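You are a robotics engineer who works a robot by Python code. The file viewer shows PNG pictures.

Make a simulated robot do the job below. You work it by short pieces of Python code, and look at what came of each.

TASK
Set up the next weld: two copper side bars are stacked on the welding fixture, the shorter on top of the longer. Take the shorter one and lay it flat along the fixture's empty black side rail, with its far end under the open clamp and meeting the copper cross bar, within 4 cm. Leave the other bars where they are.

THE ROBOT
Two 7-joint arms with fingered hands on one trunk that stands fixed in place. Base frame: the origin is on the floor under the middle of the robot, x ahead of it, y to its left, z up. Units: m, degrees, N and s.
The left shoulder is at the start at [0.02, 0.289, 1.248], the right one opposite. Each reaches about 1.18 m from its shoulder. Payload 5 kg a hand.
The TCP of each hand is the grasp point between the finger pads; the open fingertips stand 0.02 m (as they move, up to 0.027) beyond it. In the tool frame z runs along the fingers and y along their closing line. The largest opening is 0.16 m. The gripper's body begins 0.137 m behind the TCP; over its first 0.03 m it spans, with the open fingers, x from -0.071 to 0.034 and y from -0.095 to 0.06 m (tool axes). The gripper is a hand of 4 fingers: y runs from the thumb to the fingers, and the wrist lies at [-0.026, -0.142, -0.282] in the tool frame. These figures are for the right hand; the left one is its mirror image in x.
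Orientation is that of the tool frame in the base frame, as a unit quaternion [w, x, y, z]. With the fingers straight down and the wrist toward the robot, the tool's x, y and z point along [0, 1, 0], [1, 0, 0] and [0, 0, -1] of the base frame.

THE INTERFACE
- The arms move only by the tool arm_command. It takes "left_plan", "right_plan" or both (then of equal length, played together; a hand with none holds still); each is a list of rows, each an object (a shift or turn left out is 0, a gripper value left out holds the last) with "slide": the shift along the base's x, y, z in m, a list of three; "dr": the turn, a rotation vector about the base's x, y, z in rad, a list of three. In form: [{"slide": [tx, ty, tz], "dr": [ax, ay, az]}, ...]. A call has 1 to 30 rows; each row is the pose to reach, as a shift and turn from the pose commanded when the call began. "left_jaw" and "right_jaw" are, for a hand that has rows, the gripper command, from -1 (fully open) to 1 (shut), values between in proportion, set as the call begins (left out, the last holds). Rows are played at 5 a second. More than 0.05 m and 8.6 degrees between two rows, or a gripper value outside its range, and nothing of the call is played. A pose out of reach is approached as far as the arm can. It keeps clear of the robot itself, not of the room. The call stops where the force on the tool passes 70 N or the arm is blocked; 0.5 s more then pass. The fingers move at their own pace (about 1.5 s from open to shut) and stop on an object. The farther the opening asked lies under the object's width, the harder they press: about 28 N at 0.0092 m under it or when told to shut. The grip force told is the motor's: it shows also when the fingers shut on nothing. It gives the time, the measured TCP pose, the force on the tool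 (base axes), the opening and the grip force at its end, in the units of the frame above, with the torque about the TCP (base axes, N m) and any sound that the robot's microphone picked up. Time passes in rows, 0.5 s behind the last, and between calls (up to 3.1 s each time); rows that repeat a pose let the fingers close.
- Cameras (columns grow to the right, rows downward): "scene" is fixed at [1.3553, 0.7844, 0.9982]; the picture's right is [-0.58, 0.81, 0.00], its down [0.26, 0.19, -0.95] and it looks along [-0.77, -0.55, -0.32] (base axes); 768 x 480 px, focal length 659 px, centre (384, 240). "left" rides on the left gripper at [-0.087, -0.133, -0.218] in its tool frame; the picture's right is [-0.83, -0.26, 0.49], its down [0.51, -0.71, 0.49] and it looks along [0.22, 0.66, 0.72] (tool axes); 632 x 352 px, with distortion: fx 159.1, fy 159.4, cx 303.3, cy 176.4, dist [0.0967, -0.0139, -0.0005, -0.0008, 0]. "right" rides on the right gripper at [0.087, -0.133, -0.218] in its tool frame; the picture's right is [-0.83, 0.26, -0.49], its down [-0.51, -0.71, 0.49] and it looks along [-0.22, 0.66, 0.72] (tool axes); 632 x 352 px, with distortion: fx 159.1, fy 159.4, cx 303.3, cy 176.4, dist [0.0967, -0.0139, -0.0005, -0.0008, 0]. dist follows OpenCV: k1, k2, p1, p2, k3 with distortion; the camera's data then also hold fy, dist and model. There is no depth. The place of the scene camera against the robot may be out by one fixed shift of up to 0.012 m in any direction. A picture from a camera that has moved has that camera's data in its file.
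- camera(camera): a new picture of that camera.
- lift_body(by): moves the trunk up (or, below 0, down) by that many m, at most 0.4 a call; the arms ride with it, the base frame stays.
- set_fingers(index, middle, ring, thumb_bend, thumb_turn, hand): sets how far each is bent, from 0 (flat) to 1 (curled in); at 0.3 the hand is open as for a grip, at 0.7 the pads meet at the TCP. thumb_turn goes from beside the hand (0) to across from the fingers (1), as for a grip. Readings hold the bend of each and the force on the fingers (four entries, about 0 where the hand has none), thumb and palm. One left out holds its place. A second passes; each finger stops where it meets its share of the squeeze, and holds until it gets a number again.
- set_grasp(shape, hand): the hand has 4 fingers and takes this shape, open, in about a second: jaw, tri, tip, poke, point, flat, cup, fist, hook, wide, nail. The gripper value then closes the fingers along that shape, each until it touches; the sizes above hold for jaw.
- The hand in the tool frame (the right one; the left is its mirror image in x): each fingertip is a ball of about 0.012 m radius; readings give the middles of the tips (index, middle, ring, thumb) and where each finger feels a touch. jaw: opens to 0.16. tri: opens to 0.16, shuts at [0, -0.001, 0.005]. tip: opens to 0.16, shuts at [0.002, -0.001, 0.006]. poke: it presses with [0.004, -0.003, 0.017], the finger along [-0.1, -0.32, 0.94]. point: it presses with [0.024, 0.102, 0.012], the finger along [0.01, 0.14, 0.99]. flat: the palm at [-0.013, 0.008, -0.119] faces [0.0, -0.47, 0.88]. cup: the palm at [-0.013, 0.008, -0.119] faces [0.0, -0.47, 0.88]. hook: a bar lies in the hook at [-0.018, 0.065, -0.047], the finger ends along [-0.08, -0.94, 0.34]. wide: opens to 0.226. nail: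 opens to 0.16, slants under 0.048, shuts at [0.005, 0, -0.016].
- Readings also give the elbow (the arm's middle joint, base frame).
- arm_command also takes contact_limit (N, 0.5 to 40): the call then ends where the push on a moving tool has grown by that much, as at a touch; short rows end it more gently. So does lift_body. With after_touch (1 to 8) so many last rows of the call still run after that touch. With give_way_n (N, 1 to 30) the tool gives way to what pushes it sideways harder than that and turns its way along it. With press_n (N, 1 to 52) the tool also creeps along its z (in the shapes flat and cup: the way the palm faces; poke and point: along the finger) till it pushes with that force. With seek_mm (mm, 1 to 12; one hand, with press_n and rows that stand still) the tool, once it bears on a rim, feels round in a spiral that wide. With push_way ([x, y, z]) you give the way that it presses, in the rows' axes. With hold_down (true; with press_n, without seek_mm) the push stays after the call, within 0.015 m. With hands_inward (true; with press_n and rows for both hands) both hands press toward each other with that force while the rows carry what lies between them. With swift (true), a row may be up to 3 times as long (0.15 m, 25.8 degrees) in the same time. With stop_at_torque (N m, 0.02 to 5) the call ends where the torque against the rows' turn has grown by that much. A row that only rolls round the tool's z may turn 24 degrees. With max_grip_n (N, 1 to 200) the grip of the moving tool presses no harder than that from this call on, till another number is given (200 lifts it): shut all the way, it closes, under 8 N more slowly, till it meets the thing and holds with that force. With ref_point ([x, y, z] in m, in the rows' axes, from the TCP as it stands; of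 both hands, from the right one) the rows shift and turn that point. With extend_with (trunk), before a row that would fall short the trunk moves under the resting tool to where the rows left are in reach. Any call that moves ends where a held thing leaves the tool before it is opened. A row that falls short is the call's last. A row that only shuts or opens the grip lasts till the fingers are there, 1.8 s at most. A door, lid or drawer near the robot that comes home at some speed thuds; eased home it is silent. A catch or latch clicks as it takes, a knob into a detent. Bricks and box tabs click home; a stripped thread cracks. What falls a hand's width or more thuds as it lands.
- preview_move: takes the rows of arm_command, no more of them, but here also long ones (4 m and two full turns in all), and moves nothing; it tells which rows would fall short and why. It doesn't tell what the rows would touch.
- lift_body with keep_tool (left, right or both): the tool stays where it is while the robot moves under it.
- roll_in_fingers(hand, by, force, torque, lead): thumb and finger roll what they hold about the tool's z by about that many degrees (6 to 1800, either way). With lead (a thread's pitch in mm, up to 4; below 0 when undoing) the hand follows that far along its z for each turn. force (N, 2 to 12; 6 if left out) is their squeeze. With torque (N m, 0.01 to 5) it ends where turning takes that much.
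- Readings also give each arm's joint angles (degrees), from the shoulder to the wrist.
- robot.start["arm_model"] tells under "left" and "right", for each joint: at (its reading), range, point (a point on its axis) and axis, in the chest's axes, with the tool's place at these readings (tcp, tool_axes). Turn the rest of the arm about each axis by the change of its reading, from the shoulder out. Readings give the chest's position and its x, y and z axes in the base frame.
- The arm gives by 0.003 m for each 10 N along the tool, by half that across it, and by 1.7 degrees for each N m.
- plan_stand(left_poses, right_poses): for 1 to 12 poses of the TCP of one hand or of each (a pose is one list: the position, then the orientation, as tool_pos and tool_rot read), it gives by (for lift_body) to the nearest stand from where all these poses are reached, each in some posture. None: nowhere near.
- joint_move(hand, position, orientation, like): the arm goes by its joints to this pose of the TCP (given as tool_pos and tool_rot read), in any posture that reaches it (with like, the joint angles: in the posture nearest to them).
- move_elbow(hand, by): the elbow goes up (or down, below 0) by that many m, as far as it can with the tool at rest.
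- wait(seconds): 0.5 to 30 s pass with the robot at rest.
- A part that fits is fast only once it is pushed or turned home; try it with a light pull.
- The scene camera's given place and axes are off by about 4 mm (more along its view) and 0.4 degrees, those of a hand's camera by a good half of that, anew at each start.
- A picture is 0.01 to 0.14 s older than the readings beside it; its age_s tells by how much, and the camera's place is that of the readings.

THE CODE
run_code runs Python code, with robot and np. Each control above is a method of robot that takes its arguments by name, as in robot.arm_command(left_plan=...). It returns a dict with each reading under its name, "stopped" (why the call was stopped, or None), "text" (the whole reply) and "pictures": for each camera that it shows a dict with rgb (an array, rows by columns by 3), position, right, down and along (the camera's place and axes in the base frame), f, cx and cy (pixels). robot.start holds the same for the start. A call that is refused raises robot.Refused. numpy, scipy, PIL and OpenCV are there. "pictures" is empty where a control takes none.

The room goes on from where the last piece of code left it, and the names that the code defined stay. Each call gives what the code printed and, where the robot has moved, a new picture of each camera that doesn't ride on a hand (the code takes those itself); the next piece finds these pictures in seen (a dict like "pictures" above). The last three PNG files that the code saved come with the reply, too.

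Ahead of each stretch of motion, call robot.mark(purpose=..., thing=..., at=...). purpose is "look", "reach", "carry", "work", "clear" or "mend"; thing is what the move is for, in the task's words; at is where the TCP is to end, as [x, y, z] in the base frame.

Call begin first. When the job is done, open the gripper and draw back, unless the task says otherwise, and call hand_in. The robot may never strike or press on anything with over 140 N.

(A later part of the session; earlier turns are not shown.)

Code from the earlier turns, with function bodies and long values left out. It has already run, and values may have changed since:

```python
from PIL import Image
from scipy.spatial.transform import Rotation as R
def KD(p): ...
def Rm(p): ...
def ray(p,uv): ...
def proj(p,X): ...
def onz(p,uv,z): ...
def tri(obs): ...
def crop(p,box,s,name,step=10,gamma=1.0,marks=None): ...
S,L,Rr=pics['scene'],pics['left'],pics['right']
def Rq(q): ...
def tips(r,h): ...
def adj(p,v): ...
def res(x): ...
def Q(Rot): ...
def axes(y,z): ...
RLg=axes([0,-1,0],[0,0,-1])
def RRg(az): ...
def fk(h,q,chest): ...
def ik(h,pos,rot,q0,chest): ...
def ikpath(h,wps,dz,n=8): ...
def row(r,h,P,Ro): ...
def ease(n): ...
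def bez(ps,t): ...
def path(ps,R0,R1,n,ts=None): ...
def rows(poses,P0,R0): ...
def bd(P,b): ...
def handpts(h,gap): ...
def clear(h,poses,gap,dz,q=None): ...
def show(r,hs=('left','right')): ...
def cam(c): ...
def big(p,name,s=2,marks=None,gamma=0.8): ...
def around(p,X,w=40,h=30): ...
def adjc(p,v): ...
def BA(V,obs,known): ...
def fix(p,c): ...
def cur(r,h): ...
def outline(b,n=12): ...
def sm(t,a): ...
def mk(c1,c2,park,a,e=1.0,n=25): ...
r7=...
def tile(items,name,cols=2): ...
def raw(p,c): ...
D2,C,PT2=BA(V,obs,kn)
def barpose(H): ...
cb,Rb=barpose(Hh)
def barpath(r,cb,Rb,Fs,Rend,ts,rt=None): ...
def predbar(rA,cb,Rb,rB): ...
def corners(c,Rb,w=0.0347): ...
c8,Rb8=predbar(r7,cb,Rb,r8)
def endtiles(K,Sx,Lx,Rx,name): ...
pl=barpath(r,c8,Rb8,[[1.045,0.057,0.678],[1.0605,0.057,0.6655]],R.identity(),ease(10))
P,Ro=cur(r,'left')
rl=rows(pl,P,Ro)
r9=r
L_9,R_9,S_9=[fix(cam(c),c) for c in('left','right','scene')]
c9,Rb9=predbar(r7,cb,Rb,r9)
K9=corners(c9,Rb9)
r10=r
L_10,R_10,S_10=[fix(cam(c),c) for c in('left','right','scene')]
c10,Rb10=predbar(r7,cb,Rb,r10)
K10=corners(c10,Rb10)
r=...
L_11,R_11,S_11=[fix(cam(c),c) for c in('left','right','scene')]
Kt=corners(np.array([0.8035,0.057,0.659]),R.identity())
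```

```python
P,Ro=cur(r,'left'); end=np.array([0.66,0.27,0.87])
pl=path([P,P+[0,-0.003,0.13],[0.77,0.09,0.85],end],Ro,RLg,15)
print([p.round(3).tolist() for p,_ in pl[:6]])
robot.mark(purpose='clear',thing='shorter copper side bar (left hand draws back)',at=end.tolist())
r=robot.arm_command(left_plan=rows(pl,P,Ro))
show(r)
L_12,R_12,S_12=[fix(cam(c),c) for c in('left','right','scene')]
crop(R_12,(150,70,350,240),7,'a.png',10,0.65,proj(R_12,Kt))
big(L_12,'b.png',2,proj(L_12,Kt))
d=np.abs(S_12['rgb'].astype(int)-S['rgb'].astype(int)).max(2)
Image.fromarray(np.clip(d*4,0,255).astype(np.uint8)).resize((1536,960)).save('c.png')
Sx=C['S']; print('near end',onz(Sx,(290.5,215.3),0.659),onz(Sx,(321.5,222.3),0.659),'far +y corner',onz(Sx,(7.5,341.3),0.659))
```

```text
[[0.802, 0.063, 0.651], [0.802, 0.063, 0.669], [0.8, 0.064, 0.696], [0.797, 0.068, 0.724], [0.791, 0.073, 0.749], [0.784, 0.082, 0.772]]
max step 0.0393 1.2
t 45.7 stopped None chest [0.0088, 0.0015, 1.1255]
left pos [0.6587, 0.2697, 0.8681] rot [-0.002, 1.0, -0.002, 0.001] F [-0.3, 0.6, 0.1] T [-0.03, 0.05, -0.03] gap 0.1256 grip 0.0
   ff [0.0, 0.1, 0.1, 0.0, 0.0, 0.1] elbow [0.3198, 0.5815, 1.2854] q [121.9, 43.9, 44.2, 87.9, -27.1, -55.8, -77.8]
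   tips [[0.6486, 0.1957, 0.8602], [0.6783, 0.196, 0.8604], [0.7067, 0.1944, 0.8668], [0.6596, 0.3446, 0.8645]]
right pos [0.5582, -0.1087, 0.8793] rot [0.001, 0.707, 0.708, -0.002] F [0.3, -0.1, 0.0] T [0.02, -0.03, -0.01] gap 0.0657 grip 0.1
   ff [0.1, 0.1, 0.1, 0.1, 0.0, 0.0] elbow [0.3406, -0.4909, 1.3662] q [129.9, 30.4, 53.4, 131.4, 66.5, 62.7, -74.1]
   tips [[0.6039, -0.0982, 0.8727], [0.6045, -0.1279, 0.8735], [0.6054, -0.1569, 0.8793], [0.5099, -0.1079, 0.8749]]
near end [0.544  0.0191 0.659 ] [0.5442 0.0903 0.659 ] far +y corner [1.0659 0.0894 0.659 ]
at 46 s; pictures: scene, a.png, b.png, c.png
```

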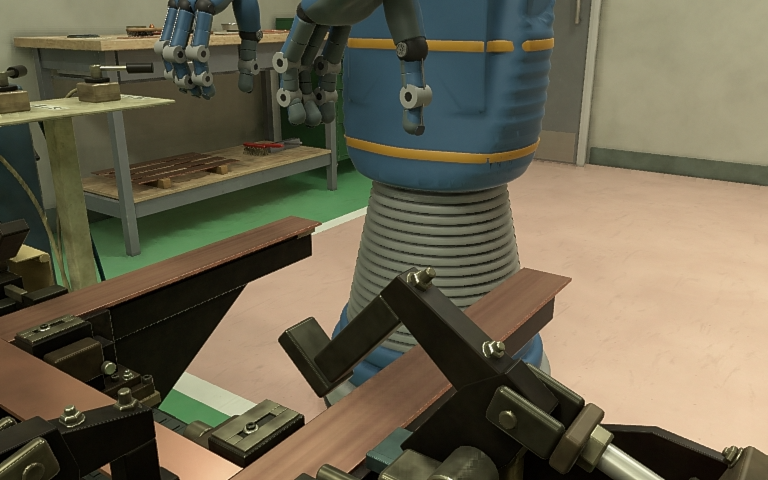

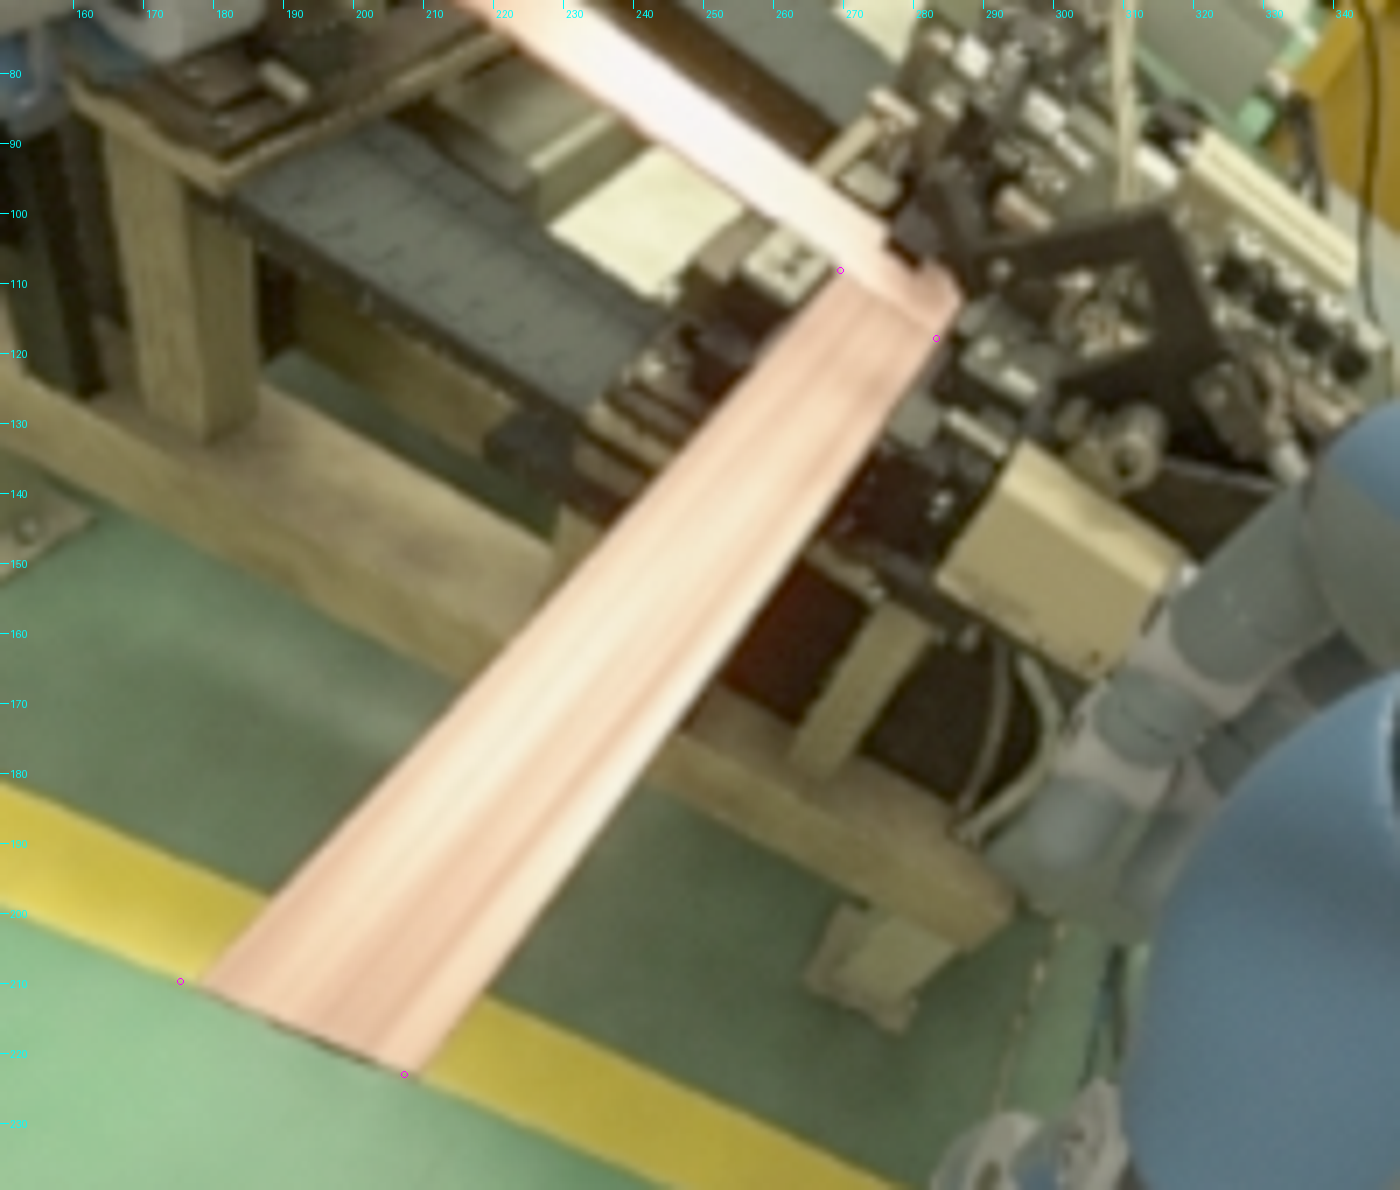

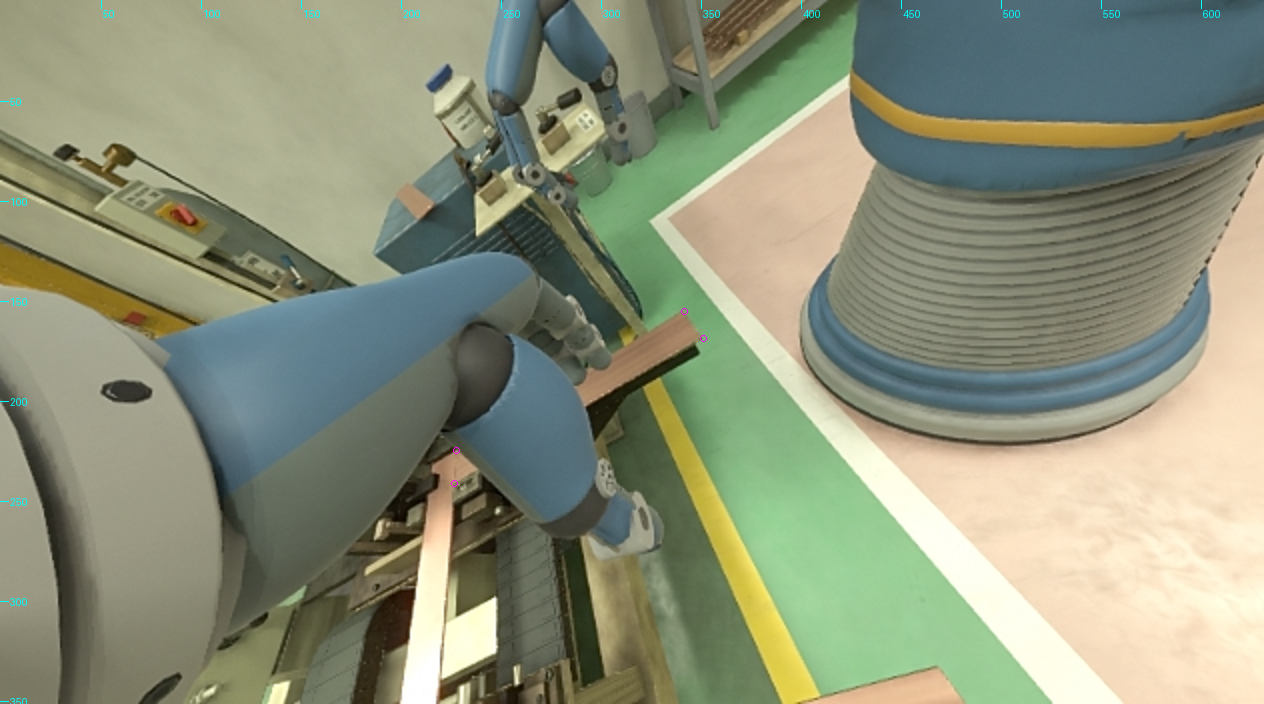

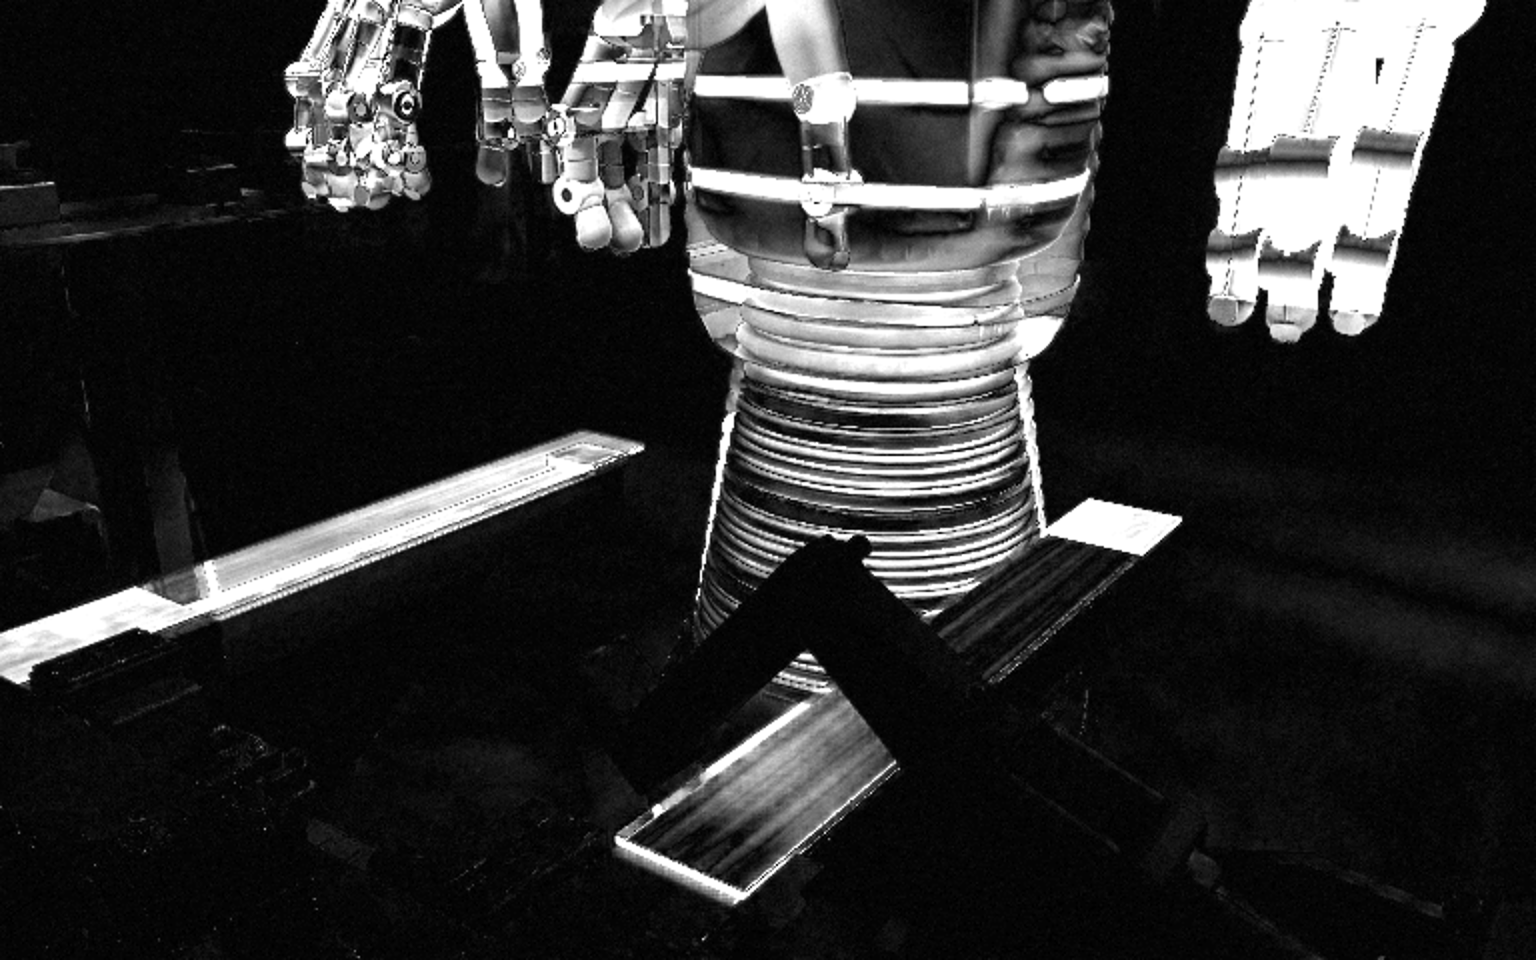

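Request:
hand_in()

```text
Handed in.
```

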